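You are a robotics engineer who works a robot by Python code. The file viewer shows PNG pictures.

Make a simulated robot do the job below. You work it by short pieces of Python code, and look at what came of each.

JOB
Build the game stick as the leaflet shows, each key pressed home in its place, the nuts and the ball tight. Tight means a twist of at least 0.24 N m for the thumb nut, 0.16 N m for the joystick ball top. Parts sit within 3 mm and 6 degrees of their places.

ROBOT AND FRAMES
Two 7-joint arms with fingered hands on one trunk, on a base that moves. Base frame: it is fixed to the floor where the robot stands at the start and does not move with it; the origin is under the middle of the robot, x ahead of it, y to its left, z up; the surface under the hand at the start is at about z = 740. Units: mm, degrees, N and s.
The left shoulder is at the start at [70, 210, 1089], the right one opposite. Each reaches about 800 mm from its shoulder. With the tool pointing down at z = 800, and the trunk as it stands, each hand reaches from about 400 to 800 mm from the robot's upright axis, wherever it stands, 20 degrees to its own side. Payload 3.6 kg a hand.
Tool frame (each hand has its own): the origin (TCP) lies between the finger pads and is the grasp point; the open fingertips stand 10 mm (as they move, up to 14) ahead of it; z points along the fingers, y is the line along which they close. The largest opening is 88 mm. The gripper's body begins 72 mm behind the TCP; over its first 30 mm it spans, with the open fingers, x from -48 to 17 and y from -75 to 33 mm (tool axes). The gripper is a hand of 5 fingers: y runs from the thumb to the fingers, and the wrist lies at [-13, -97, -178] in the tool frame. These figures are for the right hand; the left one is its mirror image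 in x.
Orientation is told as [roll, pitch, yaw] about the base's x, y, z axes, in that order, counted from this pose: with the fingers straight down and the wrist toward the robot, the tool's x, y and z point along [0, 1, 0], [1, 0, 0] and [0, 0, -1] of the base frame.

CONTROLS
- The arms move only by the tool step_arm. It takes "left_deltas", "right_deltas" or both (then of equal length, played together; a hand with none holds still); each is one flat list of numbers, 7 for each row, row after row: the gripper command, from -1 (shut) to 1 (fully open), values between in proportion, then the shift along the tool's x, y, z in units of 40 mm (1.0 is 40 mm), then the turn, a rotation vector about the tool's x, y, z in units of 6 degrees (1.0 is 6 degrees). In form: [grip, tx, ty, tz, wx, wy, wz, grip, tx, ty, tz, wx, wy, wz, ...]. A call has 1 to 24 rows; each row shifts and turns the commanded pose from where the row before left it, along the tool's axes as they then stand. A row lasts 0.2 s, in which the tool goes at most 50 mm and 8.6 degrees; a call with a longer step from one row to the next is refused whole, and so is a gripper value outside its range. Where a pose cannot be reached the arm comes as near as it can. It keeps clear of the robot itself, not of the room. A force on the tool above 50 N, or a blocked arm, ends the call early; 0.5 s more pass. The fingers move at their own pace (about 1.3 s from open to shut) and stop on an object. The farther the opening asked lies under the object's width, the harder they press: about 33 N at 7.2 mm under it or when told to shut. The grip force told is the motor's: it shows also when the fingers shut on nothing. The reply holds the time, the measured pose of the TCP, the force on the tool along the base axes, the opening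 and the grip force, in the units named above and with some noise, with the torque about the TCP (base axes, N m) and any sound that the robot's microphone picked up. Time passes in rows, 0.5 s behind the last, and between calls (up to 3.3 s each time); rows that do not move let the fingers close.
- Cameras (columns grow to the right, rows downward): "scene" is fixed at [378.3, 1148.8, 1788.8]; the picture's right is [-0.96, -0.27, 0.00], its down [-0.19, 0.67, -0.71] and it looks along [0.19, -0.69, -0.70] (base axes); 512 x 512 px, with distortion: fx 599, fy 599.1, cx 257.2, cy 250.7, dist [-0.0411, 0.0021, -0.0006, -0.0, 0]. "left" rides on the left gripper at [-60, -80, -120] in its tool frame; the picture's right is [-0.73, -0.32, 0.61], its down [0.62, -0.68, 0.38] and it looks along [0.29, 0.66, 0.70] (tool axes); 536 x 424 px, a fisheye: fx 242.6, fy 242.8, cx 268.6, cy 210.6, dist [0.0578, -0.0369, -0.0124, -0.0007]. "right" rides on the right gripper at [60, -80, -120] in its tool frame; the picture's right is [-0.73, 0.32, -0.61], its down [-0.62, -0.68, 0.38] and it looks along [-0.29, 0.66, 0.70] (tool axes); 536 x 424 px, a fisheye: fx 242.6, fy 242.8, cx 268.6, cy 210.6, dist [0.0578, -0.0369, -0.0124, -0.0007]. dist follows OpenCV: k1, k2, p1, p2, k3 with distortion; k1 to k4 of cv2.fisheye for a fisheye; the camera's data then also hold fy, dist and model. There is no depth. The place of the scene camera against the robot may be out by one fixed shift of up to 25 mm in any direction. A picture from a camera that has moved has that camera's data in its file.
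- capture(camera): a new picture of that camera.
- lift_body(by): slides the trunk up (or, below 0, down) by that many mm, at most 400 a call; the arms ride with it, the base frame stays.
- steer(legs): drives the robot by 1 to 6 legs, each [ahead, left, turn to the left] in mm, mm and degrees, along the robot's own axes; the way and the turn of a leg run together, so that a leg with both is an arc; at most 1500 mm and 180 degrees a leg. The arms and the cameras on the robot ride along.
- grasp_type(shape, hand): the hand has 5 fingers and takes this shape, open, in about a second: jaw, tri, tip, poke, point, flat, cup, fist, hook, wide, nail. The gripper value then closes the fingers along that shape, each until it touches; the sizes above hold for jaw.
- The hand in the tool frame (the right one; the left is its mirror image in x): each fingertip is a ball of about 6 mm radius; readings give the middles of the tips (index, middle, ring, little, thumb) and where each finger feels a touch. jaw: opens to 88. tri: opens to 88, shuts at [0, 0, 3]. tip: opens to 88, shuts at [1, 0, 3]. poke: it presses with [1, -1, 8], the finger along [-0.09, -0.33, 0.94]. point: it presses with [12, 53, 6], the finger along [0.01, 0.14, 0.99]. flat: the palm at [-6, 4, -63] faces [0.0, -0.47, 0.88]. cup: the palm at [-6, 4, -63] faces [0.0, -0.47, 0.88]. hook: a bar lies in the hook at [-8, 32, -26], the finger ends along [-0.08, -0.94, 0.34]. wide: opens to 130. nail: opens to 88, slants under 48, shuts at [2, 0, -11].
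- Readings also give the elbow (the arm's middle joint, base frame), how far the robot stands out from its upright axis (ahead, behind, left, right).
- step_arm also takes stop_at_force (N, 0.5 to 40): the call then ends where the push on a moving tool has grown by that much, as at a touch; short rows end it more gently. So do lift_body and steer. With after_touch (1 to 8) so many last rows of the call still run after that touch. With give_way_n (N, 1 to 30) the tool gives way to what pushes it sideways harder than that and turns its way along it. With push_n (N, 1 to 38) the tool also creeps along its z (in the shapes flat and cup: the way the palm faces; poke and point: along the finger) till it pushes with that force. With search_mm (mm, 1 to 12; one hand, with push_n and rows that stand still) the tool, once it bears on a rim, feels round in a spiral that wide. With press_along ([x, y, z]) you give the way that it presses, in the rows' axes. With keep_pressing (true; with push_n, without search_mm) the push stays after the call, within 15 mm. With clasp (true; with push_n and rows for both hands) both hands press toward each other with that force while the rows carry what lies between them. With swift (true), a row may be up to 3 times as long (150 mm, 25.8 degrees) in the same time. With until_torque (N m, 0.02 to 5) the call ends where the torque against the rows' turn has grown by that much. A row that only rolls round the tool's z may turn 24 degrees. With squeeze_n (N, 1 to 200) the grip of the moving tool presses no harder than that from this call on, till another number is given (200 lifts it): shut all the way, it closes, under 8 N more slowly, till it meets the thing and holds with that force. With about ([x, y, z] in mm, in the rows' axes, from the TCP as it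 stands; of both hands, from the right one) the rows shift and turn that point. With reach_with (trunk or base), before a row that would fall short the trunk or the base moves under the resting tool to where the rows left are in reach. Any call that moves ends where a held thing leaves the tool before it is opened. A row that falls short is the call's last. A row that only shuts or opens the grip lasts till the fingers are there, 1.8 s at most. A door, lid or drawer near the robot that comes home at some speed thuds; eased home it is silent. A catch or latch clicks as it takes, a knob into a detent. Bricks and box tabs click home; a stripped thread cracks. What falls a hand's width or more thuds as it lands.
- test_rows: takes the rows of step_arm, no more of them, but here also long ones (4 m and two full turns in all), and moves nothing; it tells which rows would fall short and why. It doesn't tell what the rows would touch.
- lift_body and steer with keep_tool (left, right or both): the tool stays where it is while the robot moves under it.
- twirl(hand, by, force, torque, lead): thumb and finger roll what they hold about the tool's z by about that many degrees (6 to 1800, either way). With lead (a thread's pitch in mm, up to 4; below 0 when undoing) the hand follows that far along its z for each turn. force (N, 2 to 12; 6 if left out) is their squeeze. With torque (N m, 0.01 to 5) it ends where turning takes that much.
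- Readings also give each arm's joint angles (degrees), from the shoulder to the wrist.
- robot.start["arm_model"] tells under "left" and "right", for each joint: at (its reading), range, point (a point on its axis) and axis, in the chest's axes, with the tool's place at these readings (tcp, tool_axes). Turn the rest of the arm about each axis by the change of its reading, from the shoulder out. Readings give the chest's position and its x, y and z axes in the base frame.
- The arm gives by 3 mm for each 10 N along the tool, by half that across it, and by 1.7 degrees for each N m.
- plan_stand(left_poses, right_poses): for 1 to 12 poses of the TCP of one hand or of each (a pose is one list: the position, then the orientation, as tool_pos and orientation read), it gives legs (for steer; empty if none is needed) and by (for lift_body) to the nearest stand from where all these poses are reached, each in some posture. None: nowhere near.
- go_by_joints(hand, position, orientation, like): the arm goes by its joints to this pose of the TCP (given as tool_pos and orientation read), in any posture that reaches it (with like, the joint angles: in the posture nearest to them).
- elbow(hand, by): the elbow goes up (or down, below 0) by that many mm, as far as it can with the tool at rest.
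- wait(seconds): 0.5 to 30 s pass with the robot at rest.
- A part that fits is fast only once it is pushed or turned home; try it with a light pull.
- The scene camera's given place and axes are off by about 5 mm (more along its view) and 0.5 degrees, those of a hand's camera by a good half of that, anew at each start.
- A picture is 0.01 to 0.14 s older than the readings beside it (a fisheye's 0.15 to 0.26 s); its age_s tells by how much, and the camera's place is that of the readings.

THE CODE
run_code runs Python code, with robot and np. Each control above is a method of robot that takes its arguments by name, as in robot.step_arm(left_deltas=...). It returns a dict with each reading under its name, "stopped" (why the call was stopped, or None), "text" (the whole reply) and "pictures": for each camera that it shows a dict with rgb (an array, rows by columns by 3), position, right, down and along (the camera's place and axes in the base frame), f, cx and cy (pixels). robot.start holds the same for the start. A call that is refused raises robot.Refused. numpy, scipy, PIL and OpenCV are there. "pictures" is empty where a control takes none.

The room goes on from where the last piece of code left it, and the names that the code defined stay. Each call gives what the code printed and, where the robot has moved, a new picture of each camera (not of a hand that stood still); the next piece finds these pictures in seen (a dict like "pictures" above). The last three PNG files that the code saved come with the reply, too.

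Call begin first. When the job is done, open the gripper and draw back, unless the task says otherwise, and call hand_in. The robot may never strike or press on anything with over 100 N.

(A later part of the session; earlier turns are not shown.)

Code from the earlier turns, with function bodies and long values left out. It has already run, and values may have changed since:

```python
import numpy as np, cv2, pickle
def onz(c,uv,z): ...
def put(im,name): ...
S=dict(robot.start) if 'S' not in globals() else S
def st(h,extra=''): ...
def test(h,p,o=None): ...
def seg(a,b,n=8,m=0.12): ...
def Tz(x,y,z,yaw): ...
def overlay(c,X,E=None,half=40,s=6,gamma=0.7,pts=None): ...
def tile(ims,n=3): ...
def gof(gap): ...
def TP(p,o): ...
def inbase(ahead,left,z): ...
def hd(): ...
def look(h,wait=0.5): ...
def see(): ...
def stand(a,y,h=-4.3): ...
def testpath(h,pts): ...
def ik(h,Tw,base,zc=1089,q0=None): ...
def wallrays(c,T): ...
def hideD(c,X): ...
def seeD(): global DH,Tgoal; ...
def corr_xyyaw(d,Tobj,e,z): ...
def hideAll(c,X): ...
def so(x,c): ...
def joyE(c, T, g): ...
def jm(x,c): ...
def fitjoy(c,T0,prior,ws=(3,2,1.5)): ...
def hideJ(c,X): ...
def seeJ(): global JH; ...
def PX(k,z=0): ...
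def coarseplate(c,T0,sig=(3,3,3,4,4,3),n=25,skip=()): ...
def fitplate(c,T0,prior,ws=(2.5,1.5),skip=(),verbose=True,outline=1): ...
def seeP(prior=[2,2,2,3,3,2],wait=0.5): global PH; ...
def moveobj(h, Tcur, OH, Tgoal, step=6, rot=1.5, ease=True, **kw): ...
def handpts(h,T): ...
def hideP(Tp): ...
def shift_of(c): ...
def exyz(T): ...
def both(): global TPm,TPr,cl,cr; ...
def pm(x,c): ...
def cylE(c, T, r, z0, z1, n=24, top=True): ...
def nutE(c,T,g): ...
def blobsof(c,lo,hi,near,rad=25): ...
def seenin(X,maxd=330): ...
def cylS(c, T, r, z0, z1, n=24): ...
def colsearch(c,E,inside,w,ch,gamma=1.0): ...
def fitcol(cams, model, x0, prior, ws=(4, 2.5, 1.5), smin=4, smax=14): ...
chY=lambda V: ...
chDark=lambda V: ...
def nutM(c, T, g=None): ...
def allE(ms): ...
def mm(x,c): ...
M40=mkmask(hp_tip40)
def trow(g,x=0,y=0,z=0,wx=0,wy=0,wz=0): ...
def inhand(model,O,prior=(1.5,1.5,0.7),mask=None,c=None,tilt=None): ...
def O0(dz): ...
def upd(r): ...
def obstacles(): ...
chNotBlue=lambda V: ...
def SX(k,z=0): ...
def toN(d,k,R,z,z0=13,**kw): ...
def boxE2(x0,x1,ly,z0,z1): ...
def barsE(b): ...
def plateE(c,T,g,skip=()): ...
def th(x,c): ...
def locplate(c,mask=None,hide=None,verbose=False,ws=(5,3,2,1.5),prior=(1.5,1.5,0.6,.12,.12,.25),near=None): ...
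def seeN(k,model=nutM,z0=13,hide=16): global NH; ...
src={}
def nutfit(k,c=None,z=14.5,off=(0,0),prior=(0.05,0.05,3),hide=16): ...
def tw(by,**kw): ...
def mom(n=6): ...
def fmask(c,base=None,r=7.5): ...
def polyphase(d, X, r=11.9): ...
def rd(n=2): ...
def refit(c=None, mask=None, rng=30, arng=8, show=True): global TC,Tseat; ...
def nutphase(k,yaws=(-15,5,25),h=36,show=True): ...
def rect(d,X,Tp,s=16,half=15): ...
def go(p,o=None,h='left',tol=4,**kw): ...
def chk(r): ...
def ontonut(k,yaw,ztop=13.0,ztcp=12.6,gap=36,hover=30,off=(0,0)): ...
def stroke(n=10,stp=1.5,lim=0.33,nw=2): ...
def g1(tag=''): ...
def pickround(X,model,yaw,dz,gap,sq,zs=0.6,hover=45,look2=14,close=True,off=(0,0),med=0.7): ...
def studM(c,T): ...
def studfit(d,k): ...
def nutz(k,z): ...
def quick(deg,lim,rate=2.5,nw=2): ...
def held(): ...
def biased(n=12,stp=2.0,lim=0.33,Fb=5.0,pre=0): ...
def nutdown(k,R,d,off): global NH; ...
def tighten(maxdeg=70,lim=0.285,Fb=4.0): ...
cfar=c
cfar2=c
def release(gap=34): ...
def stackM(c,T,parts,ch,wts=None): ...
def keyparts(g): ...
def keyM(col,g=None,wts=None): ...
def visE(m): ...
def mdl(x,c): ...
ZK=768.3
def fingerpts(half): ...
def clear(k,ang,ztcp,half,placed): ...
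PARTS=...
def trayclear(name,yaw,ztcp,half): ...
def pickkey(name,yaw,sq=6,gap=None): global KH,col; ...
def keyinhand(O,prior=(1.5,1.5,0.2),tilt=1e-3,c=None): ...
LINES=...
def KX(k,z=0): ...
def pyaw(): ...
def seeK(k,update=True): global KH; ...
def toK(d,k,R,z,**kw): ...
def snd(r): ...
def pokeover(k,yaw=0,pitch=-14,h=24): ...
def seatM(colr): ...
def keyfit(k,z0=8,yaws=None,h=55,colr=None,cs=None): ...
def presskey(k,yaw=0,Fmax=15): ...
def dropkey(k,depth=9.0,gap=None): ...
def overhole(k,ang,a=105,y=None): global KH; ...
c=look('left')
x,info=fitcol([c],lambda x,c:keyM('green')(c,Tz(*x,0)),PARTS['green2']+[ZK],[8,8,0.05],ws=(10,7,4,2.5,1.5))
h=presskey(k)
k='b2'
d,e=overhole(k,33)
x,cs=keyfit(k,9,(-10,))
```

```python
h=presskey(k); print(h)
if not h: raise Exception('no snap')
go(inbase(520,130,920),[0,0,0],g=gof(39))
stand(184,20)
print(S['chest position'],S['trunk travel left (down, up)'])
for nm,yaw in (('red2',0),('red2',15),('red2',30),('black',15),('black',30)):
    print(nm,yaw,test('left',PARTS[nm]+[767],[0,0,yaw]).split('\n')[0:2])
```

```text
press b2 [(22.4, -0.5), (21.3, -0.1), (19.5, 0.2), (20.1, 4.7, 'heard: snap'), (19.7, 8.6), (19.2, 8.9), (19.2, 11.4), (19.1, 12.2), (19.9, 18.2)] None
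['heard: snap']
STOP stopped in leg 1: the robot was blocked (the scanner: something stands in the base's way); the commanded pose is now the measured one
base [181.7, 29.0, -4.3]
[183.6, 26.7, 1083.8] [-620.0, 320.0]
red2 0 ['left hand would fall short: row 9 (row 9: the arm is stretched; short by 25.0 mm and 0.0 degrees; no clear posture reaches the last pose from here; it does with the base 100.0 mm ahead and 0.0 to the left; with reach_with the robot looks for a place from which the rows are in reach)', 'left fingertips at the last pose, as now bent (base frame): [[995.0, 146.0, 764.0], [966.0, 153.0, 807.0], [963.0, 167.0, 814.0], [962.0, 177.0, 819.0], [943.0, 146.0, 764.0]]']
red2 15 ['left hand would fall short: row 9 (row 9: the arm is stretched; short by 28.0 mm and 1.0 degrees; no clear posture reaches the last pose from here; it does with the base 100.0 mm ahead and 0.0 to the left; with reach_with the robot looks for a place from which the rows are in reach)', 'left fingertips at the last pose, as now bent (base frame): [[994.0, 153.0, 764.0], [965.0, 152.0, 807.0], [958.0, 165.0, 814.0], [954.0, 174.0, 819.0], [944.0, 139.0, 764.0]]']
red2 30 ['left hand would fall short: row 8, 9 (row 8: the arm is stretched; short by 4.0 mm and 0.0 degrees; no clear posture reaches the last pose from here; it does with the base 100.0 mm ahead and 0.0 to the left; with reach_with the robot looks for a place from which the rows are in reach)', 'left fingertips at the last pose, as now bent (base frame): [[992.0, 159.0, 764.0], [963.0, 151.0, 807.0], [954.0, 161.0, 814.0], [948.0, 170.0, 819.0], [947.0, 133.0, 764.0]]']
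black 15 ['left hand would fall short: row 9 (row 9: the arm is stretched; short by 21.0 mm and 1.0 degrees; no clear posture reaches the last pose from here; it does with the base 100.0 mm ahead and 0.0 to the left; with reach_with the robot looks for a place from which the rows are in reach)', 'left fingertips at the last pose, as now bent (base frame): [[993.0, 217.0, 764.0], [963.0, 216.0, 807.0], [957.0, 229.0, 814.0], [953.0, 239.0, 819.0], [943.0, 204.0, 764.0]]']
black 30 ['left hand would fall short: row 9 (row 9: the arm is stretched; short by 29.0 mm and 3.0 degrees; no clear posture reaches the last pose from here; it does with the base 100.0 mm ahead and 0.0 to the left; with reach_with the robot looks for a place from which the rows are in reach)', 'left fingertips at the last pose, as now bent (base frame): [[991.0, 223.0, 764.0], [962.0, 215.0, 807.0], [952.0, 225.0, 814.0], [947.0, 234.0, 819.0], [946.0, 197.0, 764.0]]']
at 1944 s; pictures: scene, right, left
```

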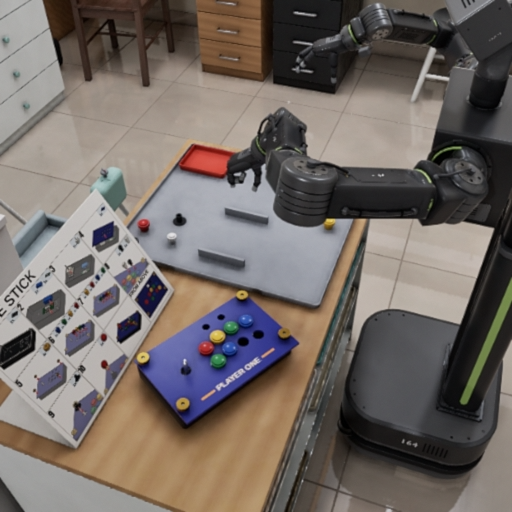

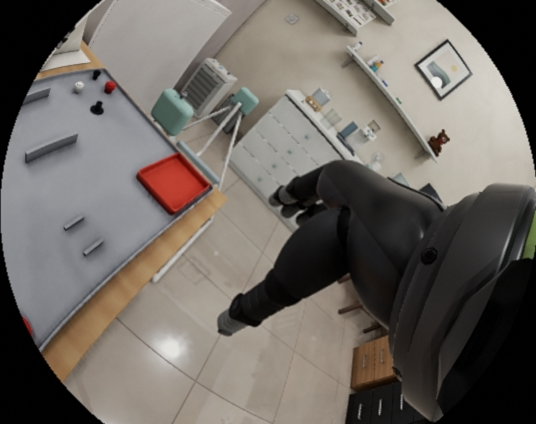

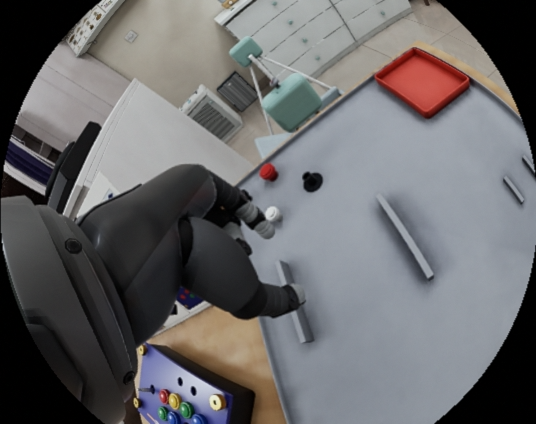

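```python
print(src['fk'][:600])
LINES['far']=((1003,244),(965,-230),2,757.5)
for uv in ((272,182),(400,92)): print(onz(cfar,np.array(uv,float),757))
for nm in ('red2','black','white','cover'):
    half=19.5 if nm=='red2' else 14.5
    print(nm,[(a,)+tuple(trayclear(nm,a,767.6 if nm=='red2' else 764,half)) for a in (-90,-75,-60,-45,-30,-15)])
for nm in ('red2','black'):
  for by in (250,350,450,550):
    b=(160+0.075*by,by,-94.3)
    print(nm,by,[(yaw,)+ik('left',TP(PARTS[nm]+[767],[0,0,yaw]),b)[1:] for yaw in (-80,-65,-50,-35,-20)])
```

```text
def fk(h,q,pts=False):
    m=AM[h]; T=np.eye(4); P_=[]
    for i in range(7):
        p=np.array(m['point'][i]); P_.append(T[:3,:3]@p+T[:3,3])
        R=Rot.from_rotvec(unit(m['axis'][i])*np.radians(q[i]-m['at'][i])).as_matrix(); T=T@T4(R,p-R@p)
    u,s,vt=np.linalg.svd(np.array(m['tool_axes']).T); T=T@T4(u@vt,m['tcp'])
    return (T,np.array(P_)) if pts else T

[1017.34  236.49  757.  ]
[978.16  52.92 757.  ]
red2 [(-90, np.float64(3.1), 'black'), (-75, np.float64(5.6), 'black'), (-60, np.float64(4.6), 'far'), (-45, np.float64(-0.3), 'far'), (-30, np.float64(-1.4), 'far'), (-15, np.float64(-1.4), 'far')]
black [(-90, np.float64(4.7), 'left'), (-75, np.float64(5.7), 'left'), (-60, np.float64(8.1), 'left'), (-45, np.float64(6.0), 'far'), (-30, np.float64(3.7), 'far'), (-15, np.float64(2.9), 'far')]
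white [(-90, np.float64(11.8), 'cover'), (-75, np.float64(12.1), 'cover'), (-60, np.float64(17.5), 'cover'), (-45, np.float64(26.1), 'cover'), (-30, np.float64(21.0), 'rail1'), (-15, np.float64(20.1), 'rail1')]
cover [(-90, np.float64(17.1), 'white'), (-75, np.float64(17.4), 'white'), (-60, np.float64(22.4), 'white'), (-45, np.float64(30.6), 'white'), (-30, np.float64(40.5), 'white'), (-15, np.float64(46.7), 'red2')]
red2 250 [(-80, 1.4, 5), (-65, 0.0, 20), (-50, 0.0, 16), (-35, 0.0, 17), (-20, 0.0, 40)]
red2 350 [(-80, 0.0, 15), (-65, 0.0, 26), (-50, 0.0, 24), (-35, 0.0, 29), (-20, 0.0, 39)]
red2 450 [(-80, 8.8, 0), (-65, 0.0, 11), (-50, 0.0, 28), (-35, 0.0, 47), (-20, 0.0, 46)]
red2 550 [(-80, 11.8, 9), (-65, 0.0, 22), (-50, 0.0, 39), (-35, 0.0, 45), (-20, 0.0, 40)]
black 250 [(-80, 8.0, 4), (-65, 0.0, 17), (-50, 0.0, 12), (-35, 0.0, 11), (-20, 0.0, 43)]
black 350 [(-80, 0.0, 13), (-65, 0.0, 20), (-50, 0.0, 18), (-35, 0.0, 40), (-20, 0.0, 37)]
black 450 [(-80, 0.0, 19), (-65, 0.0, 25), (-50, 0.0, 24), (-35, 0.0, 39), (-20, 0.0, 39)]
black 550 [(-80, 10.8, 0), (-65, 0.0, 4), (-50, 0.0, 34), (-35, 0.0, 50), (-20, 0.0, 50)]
at 1944 s; pictures: none, as the robot has not moved
```

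```python
go(inbase(470,260,950),[0,0,hd()+20],g=gof(39))
st('right')
stand(80,330); stand(160,330,-94.3)
print(test('left',[960,140,860],[0,0,-60]).split('\n')[0])
go([800,100,930],[0,0,-60]); go([965,143,850],[0,0,-60])
c=look('left'); c['mask']=fmask(c); cside=c
x,info=fitcol([c],lambda x,c:keyM('red')(c,Tz(*x,0)),PARTS['red2']+[ZK],[8,8,0.05],ws=(10,7,4,2.5,1.5)); print(x,info); PARTS['red2']=list(x[:2])
put(overlay(c,x,np.concatenate([visE(keyM('red')(c,Tz(*x,0))),seg([1003,244,757],[985,0,757],40)]),half=120,s=4),'a.png')
```

```text
right t 1945.9 p [631.8, -288.6, 1001.3] o [-0.4, -14.8, 5.5] F [0.8, 0.0, 0.2] M [0.01, 0.01, -0.02] gap 87.6 gf 0.0 stop: None
    | left joints allow a turn about the tool's z of: [140.0, -50.0]
    | stops so far: 1
base [107.6, 334.5, -4.1]
base [184.9, 332.1, -94.4]
every row is in reach
Traceback (most recent call last):
  File "code186", line 5, in <module>
    go([800,100,930],[0,0,-60]); go([965,143,850],[0,0,-60])
    ~~^^^^^^^^^^^^^^^^^^^^^^^^^
Exception: did not arrive: 375.7 mm, None
at 1955 s; pictures: scene, right, left
```

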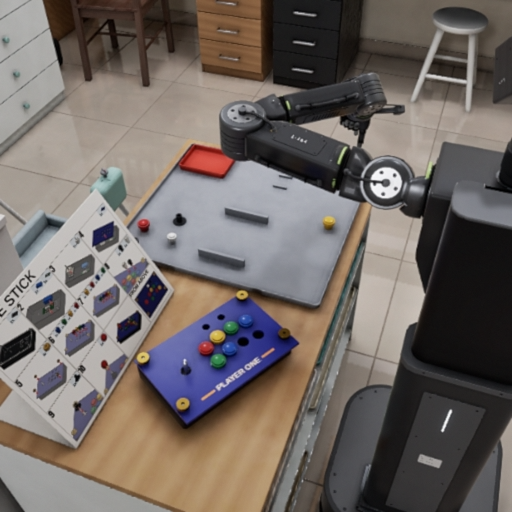

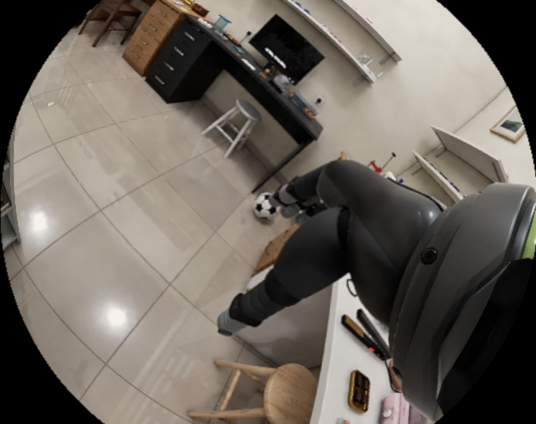

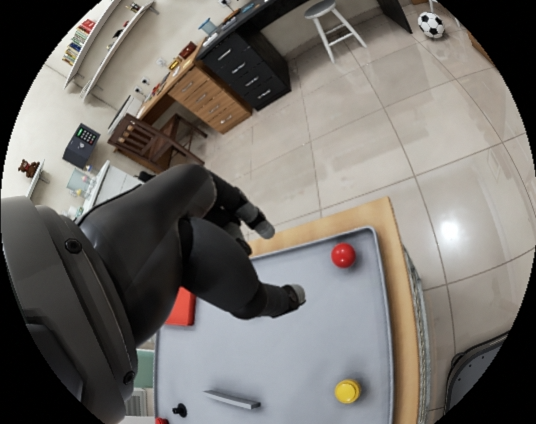

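```python
st('left'); print(S['left_joint angles'])
print(test('left',[800,100,930],[0,0,-60]))
print(test('left',[960,140,860],[0,0,-60]))
print(test('left',[850,-50,930],[0,0,-55]))
```

```text
left t 1955.2 p [484.9, -104.1, 944.8] o [-0.2, -0.2, -71.7] F [1.1, 0.5, 0.0] M [-0.02, 0.01, 0.0] gap 38.5 gf 0.1 stop: None
    | left hand out of reach, approached as far as the arm can: row 3 (row 3: joint 3, 6 at its end (1 is at the shoulder); short by 9.0 mm and 0.0 degrees)
    | left joints allow a turn about the tool's z of: [130.0, 0.0]
    | stops so far: 1
[144.8, 86.0, -138.8, 138.4, 60.7, -81.3, 76.0]
left hand would fall short: row 1, 2, 3, 4, 5, 6, 7, 8, 9, 10, 11 (row 1: joint 3, 6 at its end (1 is at the shoulder); short by 31.0 mm and 1.0 degrees; another posture of the arm reaches the last pose; with reach_with the robot looks for a place from which the rows are in reach)
left fingertips at the last pose, as now bent (base frame): [[815.0, 77.0, 929.0], [806.0, 105.0, 972.0], [817.0, 115.0, 979.0], [825.0, 121.0, 984.0], [789.0, 122.0, 929.0]]
left hand would fall short: row 1, 2, 3, 4, 5, 6, 7, 8, 9, 10, 11 (row 1: joint 3, 6 at its end (1 is at the shoulder); short by 30.0 mm and 1.0 degrees; another posture of the arm reaches the last pose; with reach_with the robot looks for a place from which the rows are in reach)
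left fingertips at the last pose, as now bent (base frame): [[975.0, 117.0, 858.0], [966.0, 146.0, 901.0], [977.0, 155.0, 908.0], [985.0, 161.0, 914.0], [949.0, 162.0, 858.0]]
left hand would fall short: row 1, 2, 3, 4, 5, 6, 7 (row 1: joint 3, 6 at its end (1 is at the shoulder); short by 29.0 mm and 1.0 degrees; another posture of the arm reaches the last pose; with reach_with the robot looks for a place from which the rows are in reach)
left fingertips at the last pose, as now bent (base frame): [[866.0, -72.0, 928.0], [855.0, -44.0, 971.0], [865.0, -34.0, 978.0], [873.0, -27.0, 983.0], [837.0, -29.0, 928.0]]
at 1955 s; pictures: scene
```

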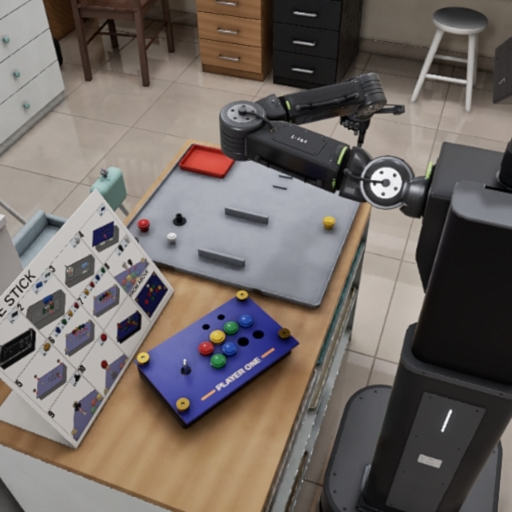

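```python
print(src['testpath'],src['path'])
pts=[([560,-200,935],[0,0,-72]),([800,-110,925],[0,0,-55]),([965,143,850],[0,0,-58])]
print(testpath('left',pts))
```

```text
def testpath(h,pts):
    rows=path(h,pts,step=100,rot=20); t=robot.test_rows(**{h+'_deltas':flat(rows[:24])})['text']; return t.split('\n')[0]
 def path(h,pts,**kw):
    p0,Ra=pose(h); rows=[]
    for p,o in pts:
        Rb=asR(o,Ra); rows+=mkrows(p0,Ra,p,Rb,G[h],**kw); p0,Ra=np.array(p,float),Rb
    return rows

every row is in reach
at 1955 s; pictures: scene
```

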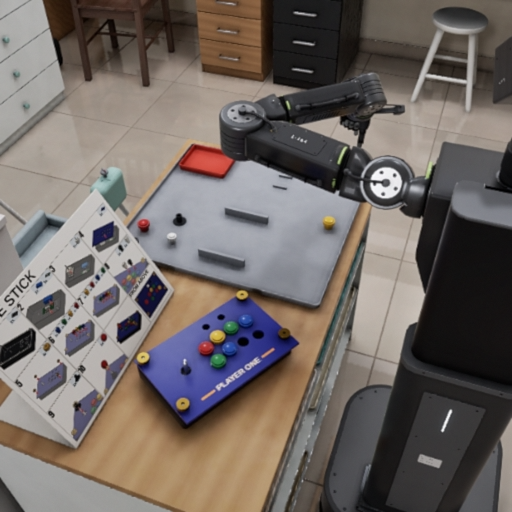

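```python
for p,o in pts: go(p,o)
print(S['left_elbow'])
c=look('left'); c['mask']=fmask(c); cside=c
x,info=fitcol([c],lambda x,c:keyM('red')(c,Tz(*x,0)),PARTS['red2']+[ZK],[8,8,0.05],ws=(10,7,4,2.5,1.5)); print(x,info); PARTS['red2']=list(x[:2])
put(overlay(c,x,np.concatenate([visE(keyM('red')(c,Tz(*x,0))),seg([1003,244,757],[985,0,757],40)]),half=120,s=4),'a.png')
```

```text
[663.3, 357.2, 995.1]
[975.12 147.56 768.3 ] {'n': 31, 'med': 0.08}
at 1962 s; pictures: scene, left, a.png
```

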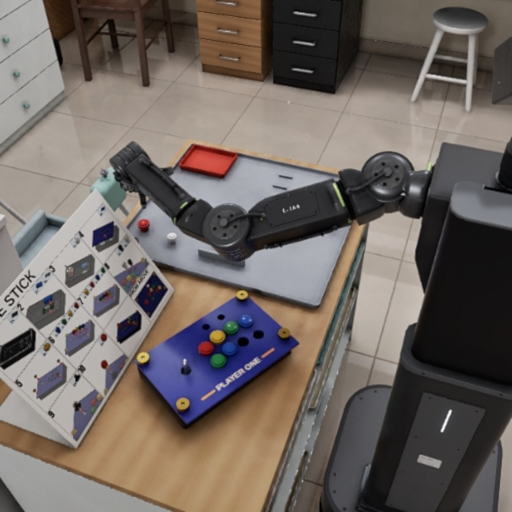

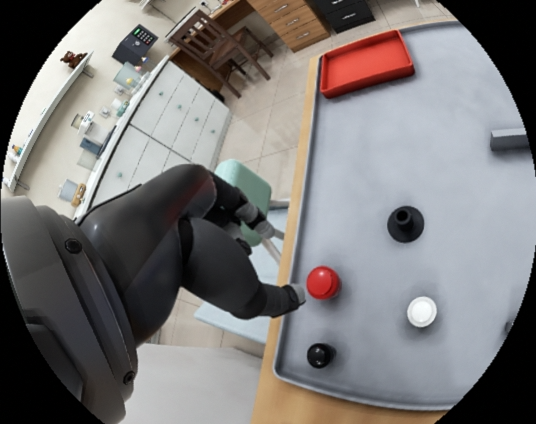

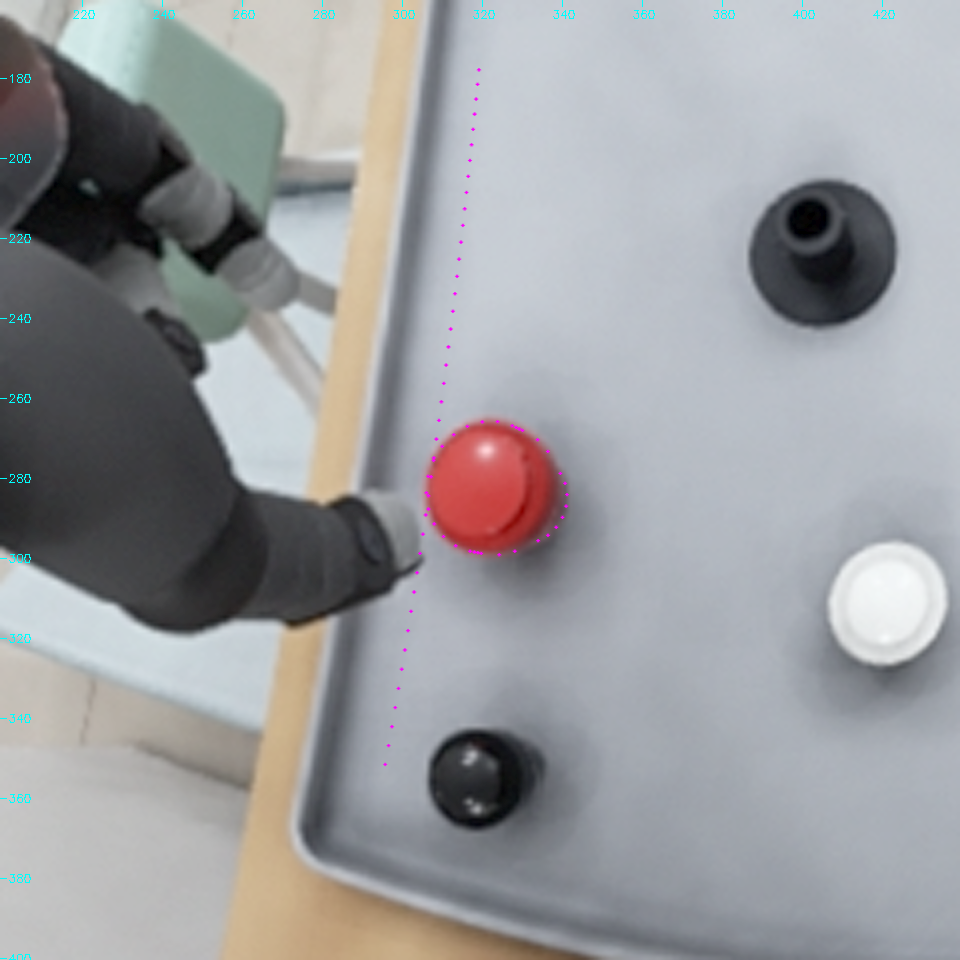

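```python
a_=onz(c,np.array([304.,180]),757); b_=onz(c,np.array([276.,350]),757); print(a_,b_)
LINES['far']=(tuple(a_[:2]),tuple(b_[:2]),2,757.5)
print(onz(c,np.array([316.5,355.]),768),onz(c,np.array([420.5,310.5]),768),onz(c,np.array([404.5,223.5]),746))
print([(a,)+tuple(trayclear('red2',a,767.6,19.5)) for a in (-60,-50,-40,-30)])
go([975,147.5,835],[0,0,-48])
c2=look('left'); c2['mask']=fmask(c2); cside2=c2
pickkey('red2',-48); print(S['left_elbow'])
```

```text
[1007.41   26.82  757.  ] [1023.86  217.1   757.  ]
[973.1  212.87 768.  ] [888.19 173.38 768.  ] [900.58  94.19 746.  ]
[(-60, np.float64(9.5), 'black'), (-50, np.float64(14.9), 'far'), (-40, np.float64(12.1), 'far'), (-30, np.float64(10.2), 'far')]
fit [975.78 146.46 768.49] {'n': 28, 'med': 0.14}
fit [975.2  146.79 768.6 ] {'n': 28, 'med': 0.19}
in tool [ 0.11 -0.46  0.02] {'n': 20, 'med': 0.16} None
 left t 1970.9 p [975.1, 146.0, 768.9] o [-0.2, -0.2, -48.0] F [-0.7, -0.3, 0.7] M [0.0, 0.0, -0.01] gap 26.6 gf 5.8 stop: None
    | left_mean force: [-0.1, 0.08, 0.33]
    | left_touch: [[-0.1, 15.1, 3.1], -, -, -, [0.4, -15.1, 2.3]]
    | right_mean force: [0.03, 0.16, -0.06]
    | left joints allow a turn about the tool's z of: [30.0, -100.0]
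    | stops so far: 1
shut t 1970.9 z 768.9 gap 26.6 gf 5.8 F [-0.7, -0.3, 0.7] Mz -0.01 [0.0, 19.3, 2.4] [0.7, -19.9, 2.2] [[-0.1, 15.1, 3.1], None, None, None, [0.4, -15.1, 2.3]]
lifted t 1972.5 z 809.1 gap 26.6 gf 6.0 F [-0.2, 0.6, -0.6] Mz 0.0 [0.0, 19.3, 2.4] [0.7, -19.9, 2.2] [[0.0, 15.2, 2.7], None, None, None, [0.0, -14.9, 2.3]]
in hand [ 0.25 -0.5  -0.72] tilt [-0.  0.] {'n': 15, 'med': 0.12}
[656.7, 359.2, 984.9]
at 1973 s; pictures: scene, left, a.png, b.png
```

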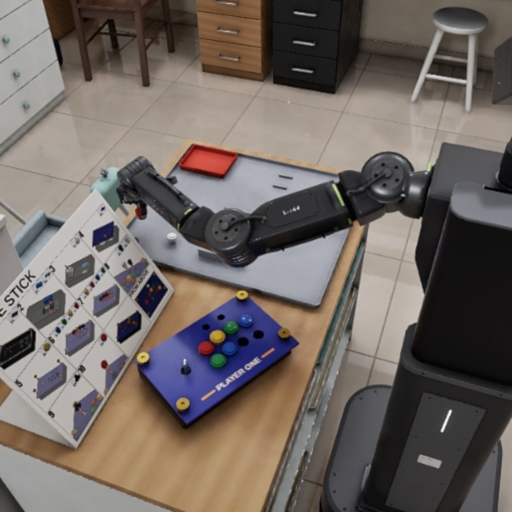

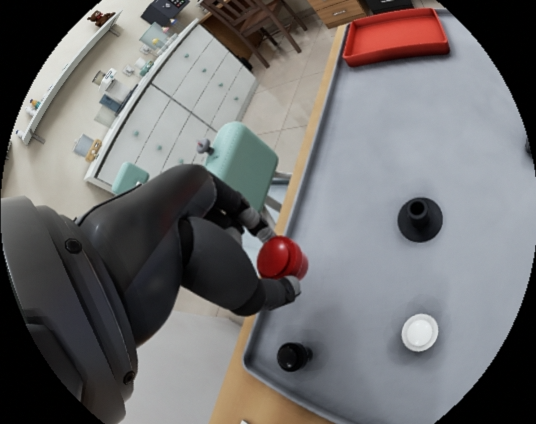

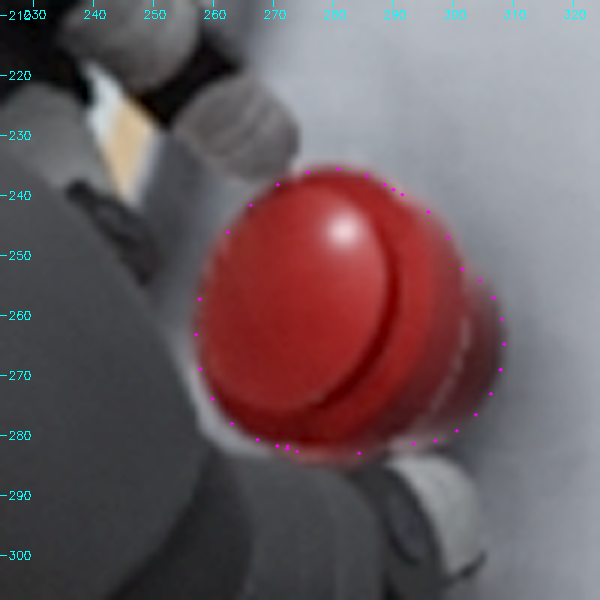

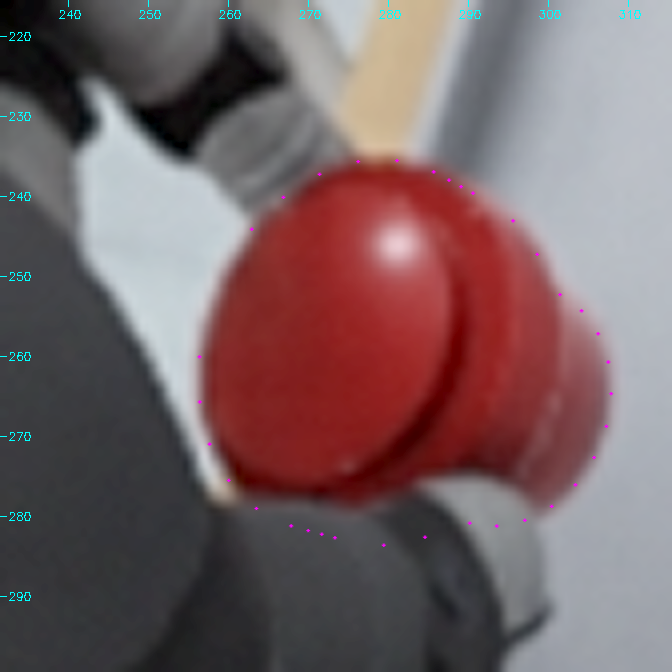

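```python
open('lib27.py','a').write('''
def toside(y=330):
    go(inbase(510,250,940),[0,0,hd()+20]); stand(80,y); stand(160,y,-94.3)
    go([560,y-530,935],[0,0,-72]); go([800,y-440,925],[0,0,-55])
def fromside():
    y=S['robot x, y, heading'][1]
    go([800,y-440,925],[0,0,-55]); go([560,y-530,935],[0,0,-72]); go(inbase(520,220,935),[0,0,hd()+15]); stand(80,y)
''');exec(open('lib27.py').read())
go([965,135,860],[0,0,-50]); fromside(); g1()
k='b3'; d,e=overhole(k,38)
dropkey(k,depth=e[2]+4.5)
x,cs=keyfit(k,9,(-10,))
```

```text
base [103.1, 328.6, -4.7]
 t 1987.8 z 936.7 gap 25.2 gf 6.4 F [-0.3, -0.5, -0.1] Mz -0.02 [0.6, 18.1, 3.4] [-0.5, -19.5, 2.8] [[-0.4, 15.6, 2.7], None, None, None, [0.1, -15.2, 2.6]]
base [129.1, 308.3, -4.2]
   err (bottom) [ 0.19 -1.07 51.41] loc [ 0.36  0.26 -0.18 -0.    0.   -0.03] [-0.35, -0.01, -0.12]
in hand [ 0.42 -0.17 -0.72] tilt [-0.  0.] {'n': 15, 'med': 0.27}
   err (bottom) [-0.54  0.42 15.91] loc [-0.18  0.56  0.05 -0.01  0.02 -0.03] [0.02, 0.02, -0.08]
   err (bottom) [-0.4   0.36  3.19] loc [ 0.04  0.04  0.24  0.   -0.    0.01] [0.0, 0.33, -0.07]
   err (bottom) [ 0.23 -0.21  3.07] loc [ 0.76  0.48  0.74 -0.01  0.    0.01] [0.01, 0.12, -0.27]
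lower None [0.0, 0.5, -0.6] []
   err (bottom) [ 0.15 -0.32 -4.5 ] loc [ 0.44  0.17 -0.44 -0.01  0.04 -0.03] [0.1, 0.04, -0.02]
open [-0.3, 0.0, -0.1] [] None
b3 collar top [ 0.07 -0.12  7.39] {'n': 24, 'med': 0.29}
at 2005 s; pictures: scene, right, left, b.png, a.png
```

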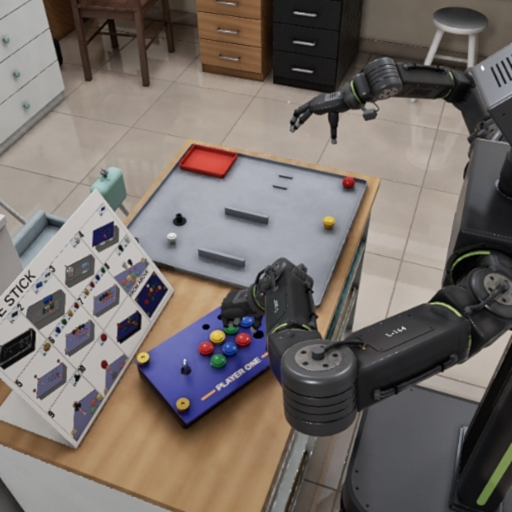

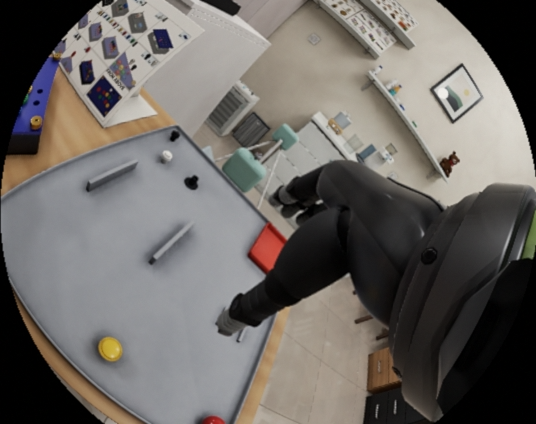

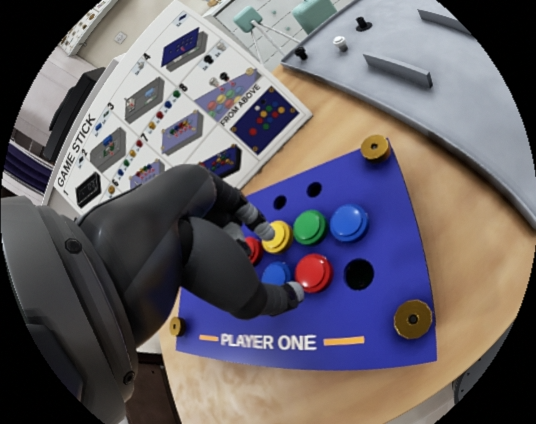

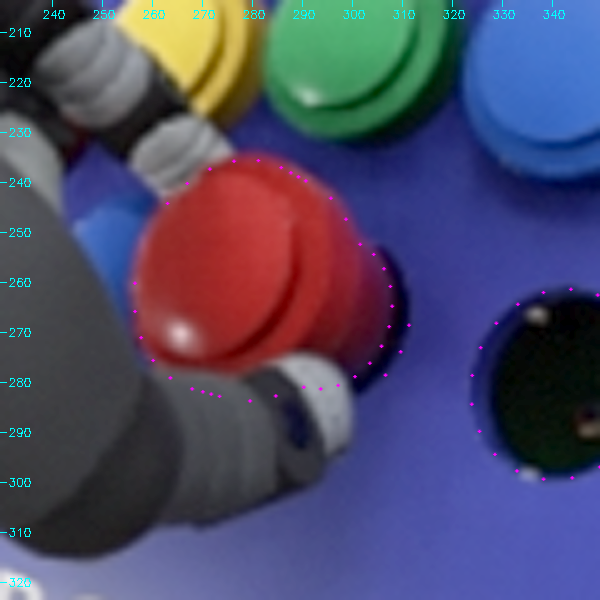

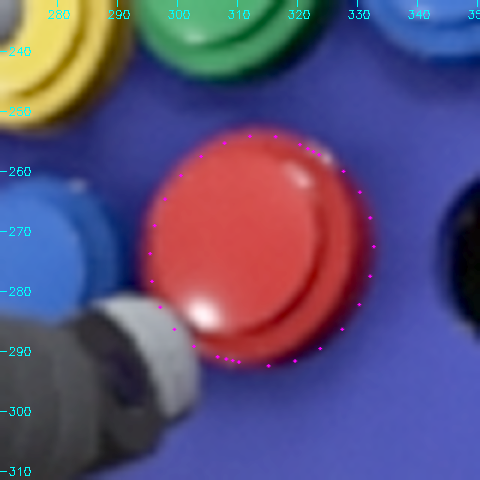

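```python
h=presskey(k); print(h)
if not h: raise Exception('no snap')
go(inbase(490,130,900),[0,0,0],g=gof(39))
stand(55,-120)
go([522,16,840],[0,0,0])
pickkey('yellow2',0)
k='b4'; print([(a,round(clear(k,a,18,18,['t1','t2','t3','t4','b1','b2','b3']),1)) for a in range(20,60,5)])
d,e=overhole(k,33,a=95)
dropkey(k,depth=e[2]+4.5)
x,cs=keyfit(k,9,(-10,))
```

```text
press b3 [(23.7, 0.1), (20.6, -0.1), (19.9, 0.2), (19.9, 1.6), (19.4, 2.3), (19.7, 5.8, 'heard: snap'), (19.8, 10.0), (20.2, 13.7), (19.3, 17.8)] None
['heard: snap']
base [43.2, -121.7, -4.6]
fit [520.99  15.76 768.33] {'n': 26, 'med': 0.18}
fit [521.62  16.23 768.43] {'n': 27, 'med': 0.15}
in tool [-0.72 -0.46 -0.65] {'n': 24, 'med': 0.15} None
 left t 2033.8 p [521.6, 15.9, 767.5] o [0.0, 0.0, 0.0] F [-0.3, 0.3, 0.9] M [0.06, -0.02, -0.01] gap 27.3 gf 5.7 stop: None
    | left_mean force: [-0.09, 0.04, 0.24]
    | left_touch: [[0.6, 16.8, 2.8], -, -, -, [-0.6, -13.9, 2.1]]
    | right_mean force: [0.11, 0.08, 0.01]
    | left joints allow a turn about the tool's z of: [50.0, -100.0]
    | stops so far: 1
shut t 2033.8 z 767.5 gap 27.3 gf 5.7 F [-0.3, 0.3, 0.9] Mz -0.01 [0.3, 19.9, 3.5] [0.5, -18.5, 2.2] [[0.6, 16.8, 2.8], None, None, None, [-0.6, -13.9, 2.1]]
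lifted t 2035.5 z 806.9 gap 27.4 gf 5.9 F [0.1, -0.5, -0.1] Mz -0.02 [0.3, 19.9, 3.5] [0.5, -18.5, 2.2] [[0.0, 16.8, 3.3], None, None, None, [-1.5, -13.6, 1.4]]
in hand [-0.08  1.63 -0.88] tilt [-0.  0.] {'n': 14, 'med': 0.2}
[(20, np.float64(1.7)), (25, np.float64(2.6)), (30, np.float64(3.9)), (35, np.float64(5.3)), (40, np.float64(4.3)), (45, np.float64(2.8)), (50, np.float64(1.4)), (55, np.float64(-0.3))]
base [115.6, 282.4, -4.3]
   err (bottom) [-0.66  3.34 51.66] loc [ 0.03  0.23 -0.23 -0.    0.02 -0.07] [-0.47, 0.23, 0.0]
in hand [-0.26  2.04 -0.88] tilt [-0.  0.] {'n': 14, 'med': 0.32}
   err (bottom) [-0.83 -1.46 15.18] loc [ 0.38  0.18  0.3   0.01  0.01 -0.08] [-0.09, -0.07, -0.1]
   err (bottom) [0.55 0.06 3.29] loc [-0.49 -0.75 -0.04 -0.    0.02 -0.08] [-0.35, -0.06, -0.24]
   err (bottom) [0.04 0.48 2.76] loc [-1.06  0.17  0.24  0.01  0.02 -0.07] [0.19, 0.01, 0.17]
lower None [-1.0, -0.6, -0.1] []
   err (bottom) [ 0.31  0.13 -4.66] loc [-0.09  0.5   0.22  0.    0.02 -0.11] [-0.22, 0.21, 0.16]
open [0.1, 0.5, 0.1] [] None
b4 collar top [-0.07  0.17  7.01] {'n': 27, 'med': 0.21}
at 2054 s; pictures: scene, right, left, b.png, a.png
```

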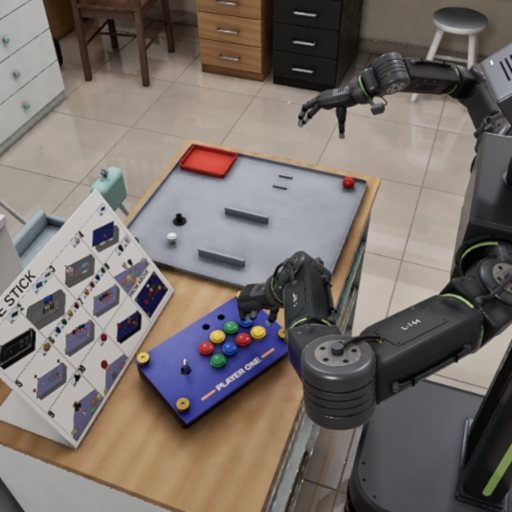

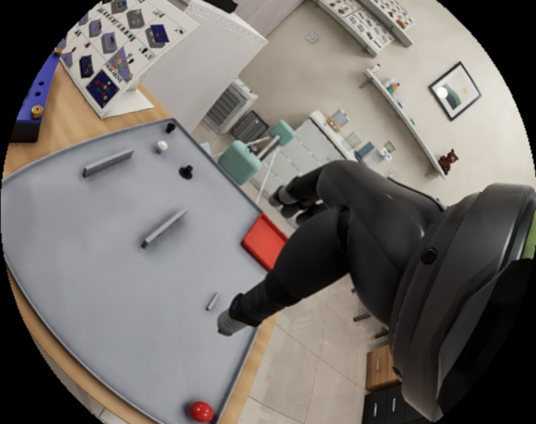

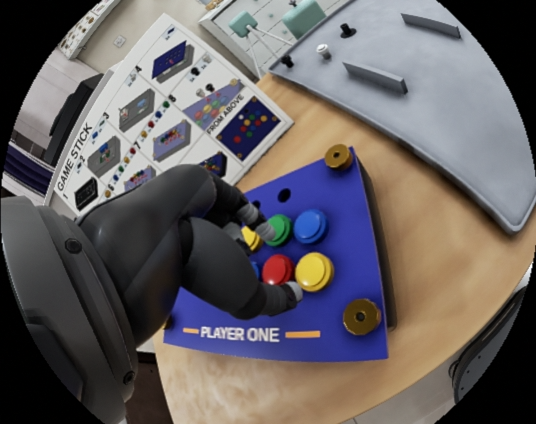

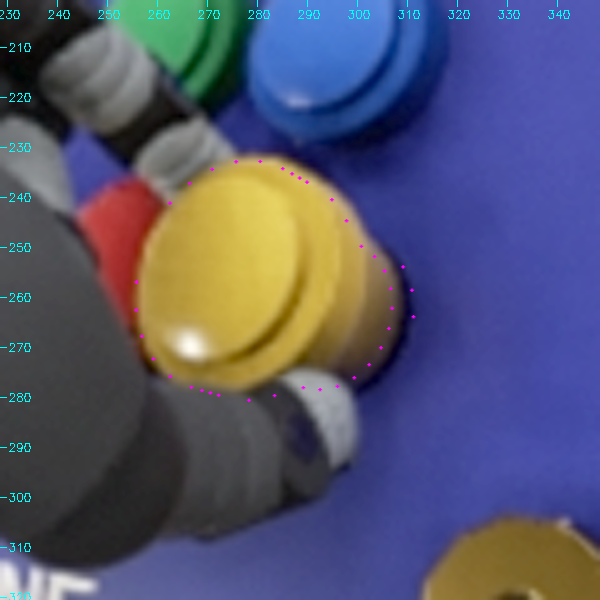

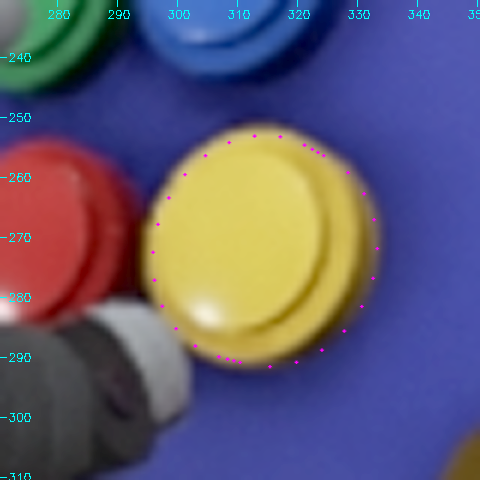

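```python
h=presskey(k); print(h)
if not h: raise Exception('no snap')
cams=[cfar,cfar2,cside,cside2]
for c in cams: c['mask']=M40
gS=np.array([11.0,7,7,23.4,8,3.3]); ZS=768.3
P0={'white':[888.2,173.6,768.3],'black':[973,212.5,768.3]}
for cl in P0:
    x,info=fitcol(cams,lambda x,c:keyM(cl)(c,Tz(*x,0)),P0[cl],[3,3,2],ws=(6,4,2.5)); P0[cl]=x; print(cl,x,info)
def mdl(x,c): return keyM('white',x[5:])(c,Tz(x[0],x[1],x[4],0))+keyM('black',x[5:])(c,Tz(x[2],x[3],x[4],0))
x,info=fitcol(cams,mdl,np.r_[P0['white'][:2],P0['black'][:2],768.3,gS],[3]*5+[2,2,2,3,0.7,0.7],ws=(4,3,2,1.5)); print(x,info)
put(tile([overlay(c,np.r_[x[i:i+2],762],visE(mdl(x,c)),half=24,s=8) for i in (0,2) for c in cams],4),'a.png')
```

```text
press b4 [(21.5, 0.9), (20.0, 0.0), (19.9, 0.0), (18.3, 1.7), (18.3, 6.0, 'heard: snap'), (18.4, 9.8), (18.5, 12.2), (18.8, 14.1), (19.2, 18.0)] None
['heard: snap']
white [887.18 173.67 769.22] {'n': 116, 'med': 0.54}
black [971.99 212.94 767.92] {'n': 136, 'med': 0.27}
[887.33 173.67 971.74 212.86 767.87  11.29   5.83   7.17  22.59   7.66   2.87] {'n': 248, 'med': 0.28}
at 2069 s; pictures: scene, left, a.png
```

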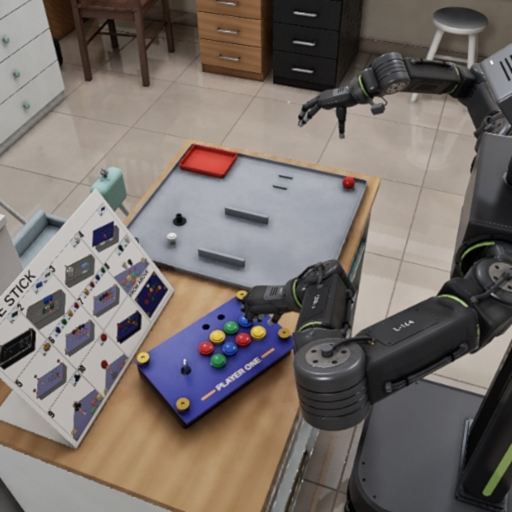

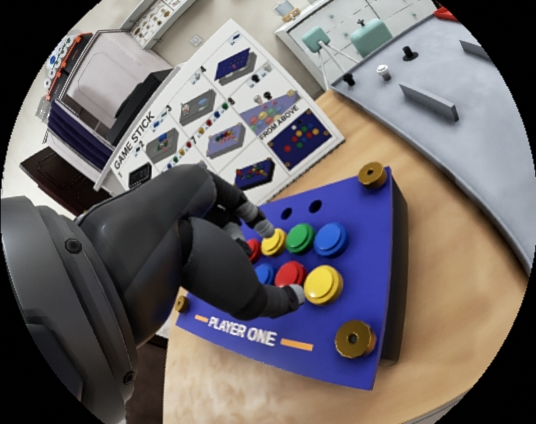

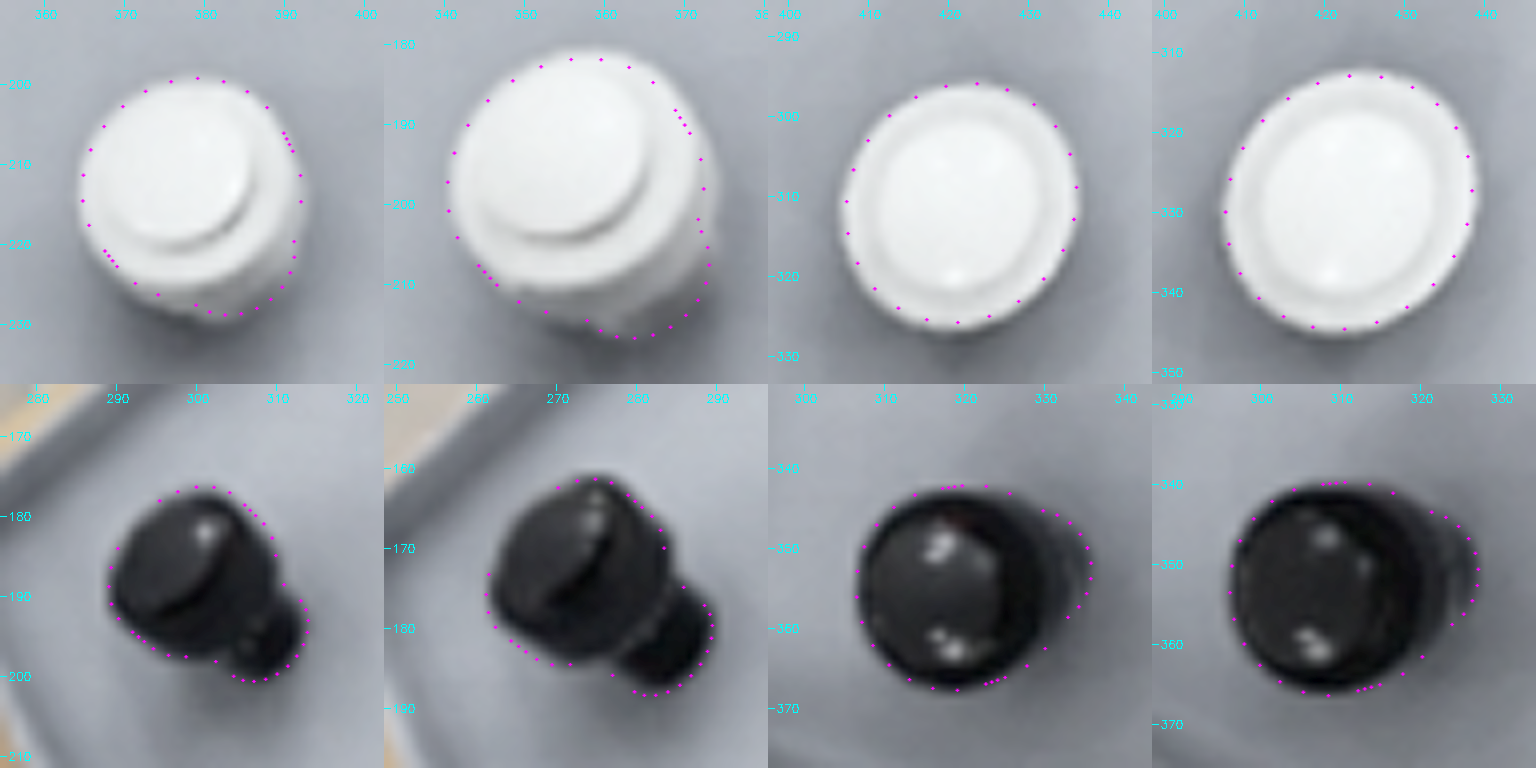

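```python
gS=np.array([11.2,7,7.0,23.4,7.7,3.2]); ZS=768.3
PARTS['white']=[887.3,173.7]; PARTS['black']=[972.3,212.8]; PARTS['cover']=[900.3,94.3]
go(inbase(520,120,910),[0,0,5],g=gof(32))
stand(170,50)
print(test('left',[887,174,766],[0,0,8]).split('\n')[0])
go([887,174,840],[0,0,8])
pickkey('white',8,sq=5)
```

```text
Traceback (most recent call last):
  File "code194", line 3, in <module>
    go(inbase(520,120,910),[0,0,5],g=gof(32))
    ~~^^^^^^^^^^^^^^^^^^^^^^^^^^^^^^^^^^^^^^^
Exception: did not arrive: 4.1 mm, None
at 2070 s; pictures: scene, left
```

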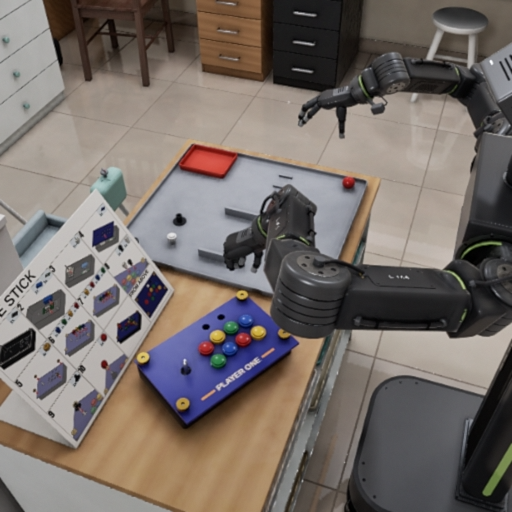

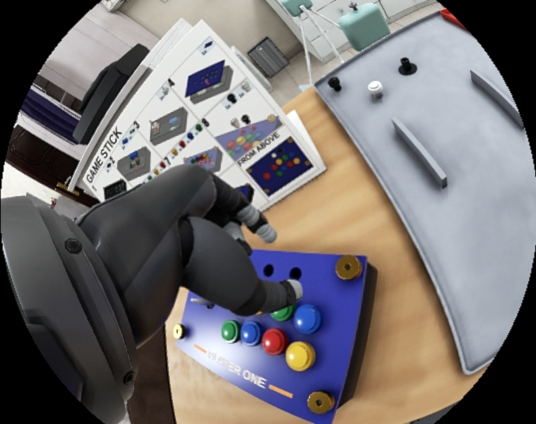

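```python
go.__defaults__=(None,'left',6)
stand(170,50)
print(test('left',[887,174,766],[0,0,8]).split('\n')[0])
go([887,174,840],[0,0,8])
pickkey('white',8,sq=5)
```

```text
base [174.3, 48.1, -4.0]
every row is in reach
fit [886.79 173.18 768.56] {'n': 32, 'med': 0.25}
fit [886.17 173.44 768.76] {'n': 29, 'med': 0.27}
in tool [-0.68 -1.31 -1.26] {'n': 28, 'med': 0.28} None
 left t 2082.6 p [885.6, 172.4, 767.6] o [0.6, 0.1, 8.0] F [0.4, -0.7, 0.1] M [0.0, -0.02, 0.01] gap 17.9 gf 5.0 stop: None
    | left_mean force: [0.14, -0.06, 0.08]
    | left_touch: [[1.9, 10.5, 2.9], -, -, -, [1.3, -10.9, 2.0]]
    | right_mean force: [0.16, 0.07, -0.03]
    | left joints allow a turn about the tool's z of: [30.0, -50.0]
    | stops so far: 1
shut t 2082.6 z 767.6 gap 17.9 gf 5.0 F [0.4, -0.7, 0.1] Mz 0.01 [-0.2, 15.0, 4.6] [-0.1, -16.4, 1.7] [[1.9, 10.5, 2.9], None, None, None, [1.3, -10.9, 2.0]]
lifted t 2084.2 z 809.2 gap 17.9 gf 5.0 F [0.1, -0.2, -0.1] Mz 0.02 [-0.2, 15.0, 4.6] [-0.1, -16.4, 1.7] [[0.6, 11.5, 3.2], None, None, None, [1.0, -10.7, 1.5]]
in hand [ 1.56 -0.01 -0.88] tilt [ 0. -0.] {'n': 14, 'med': 0.17}
at 2085 s; pictures: scene, right, left, a.png, b.png
```

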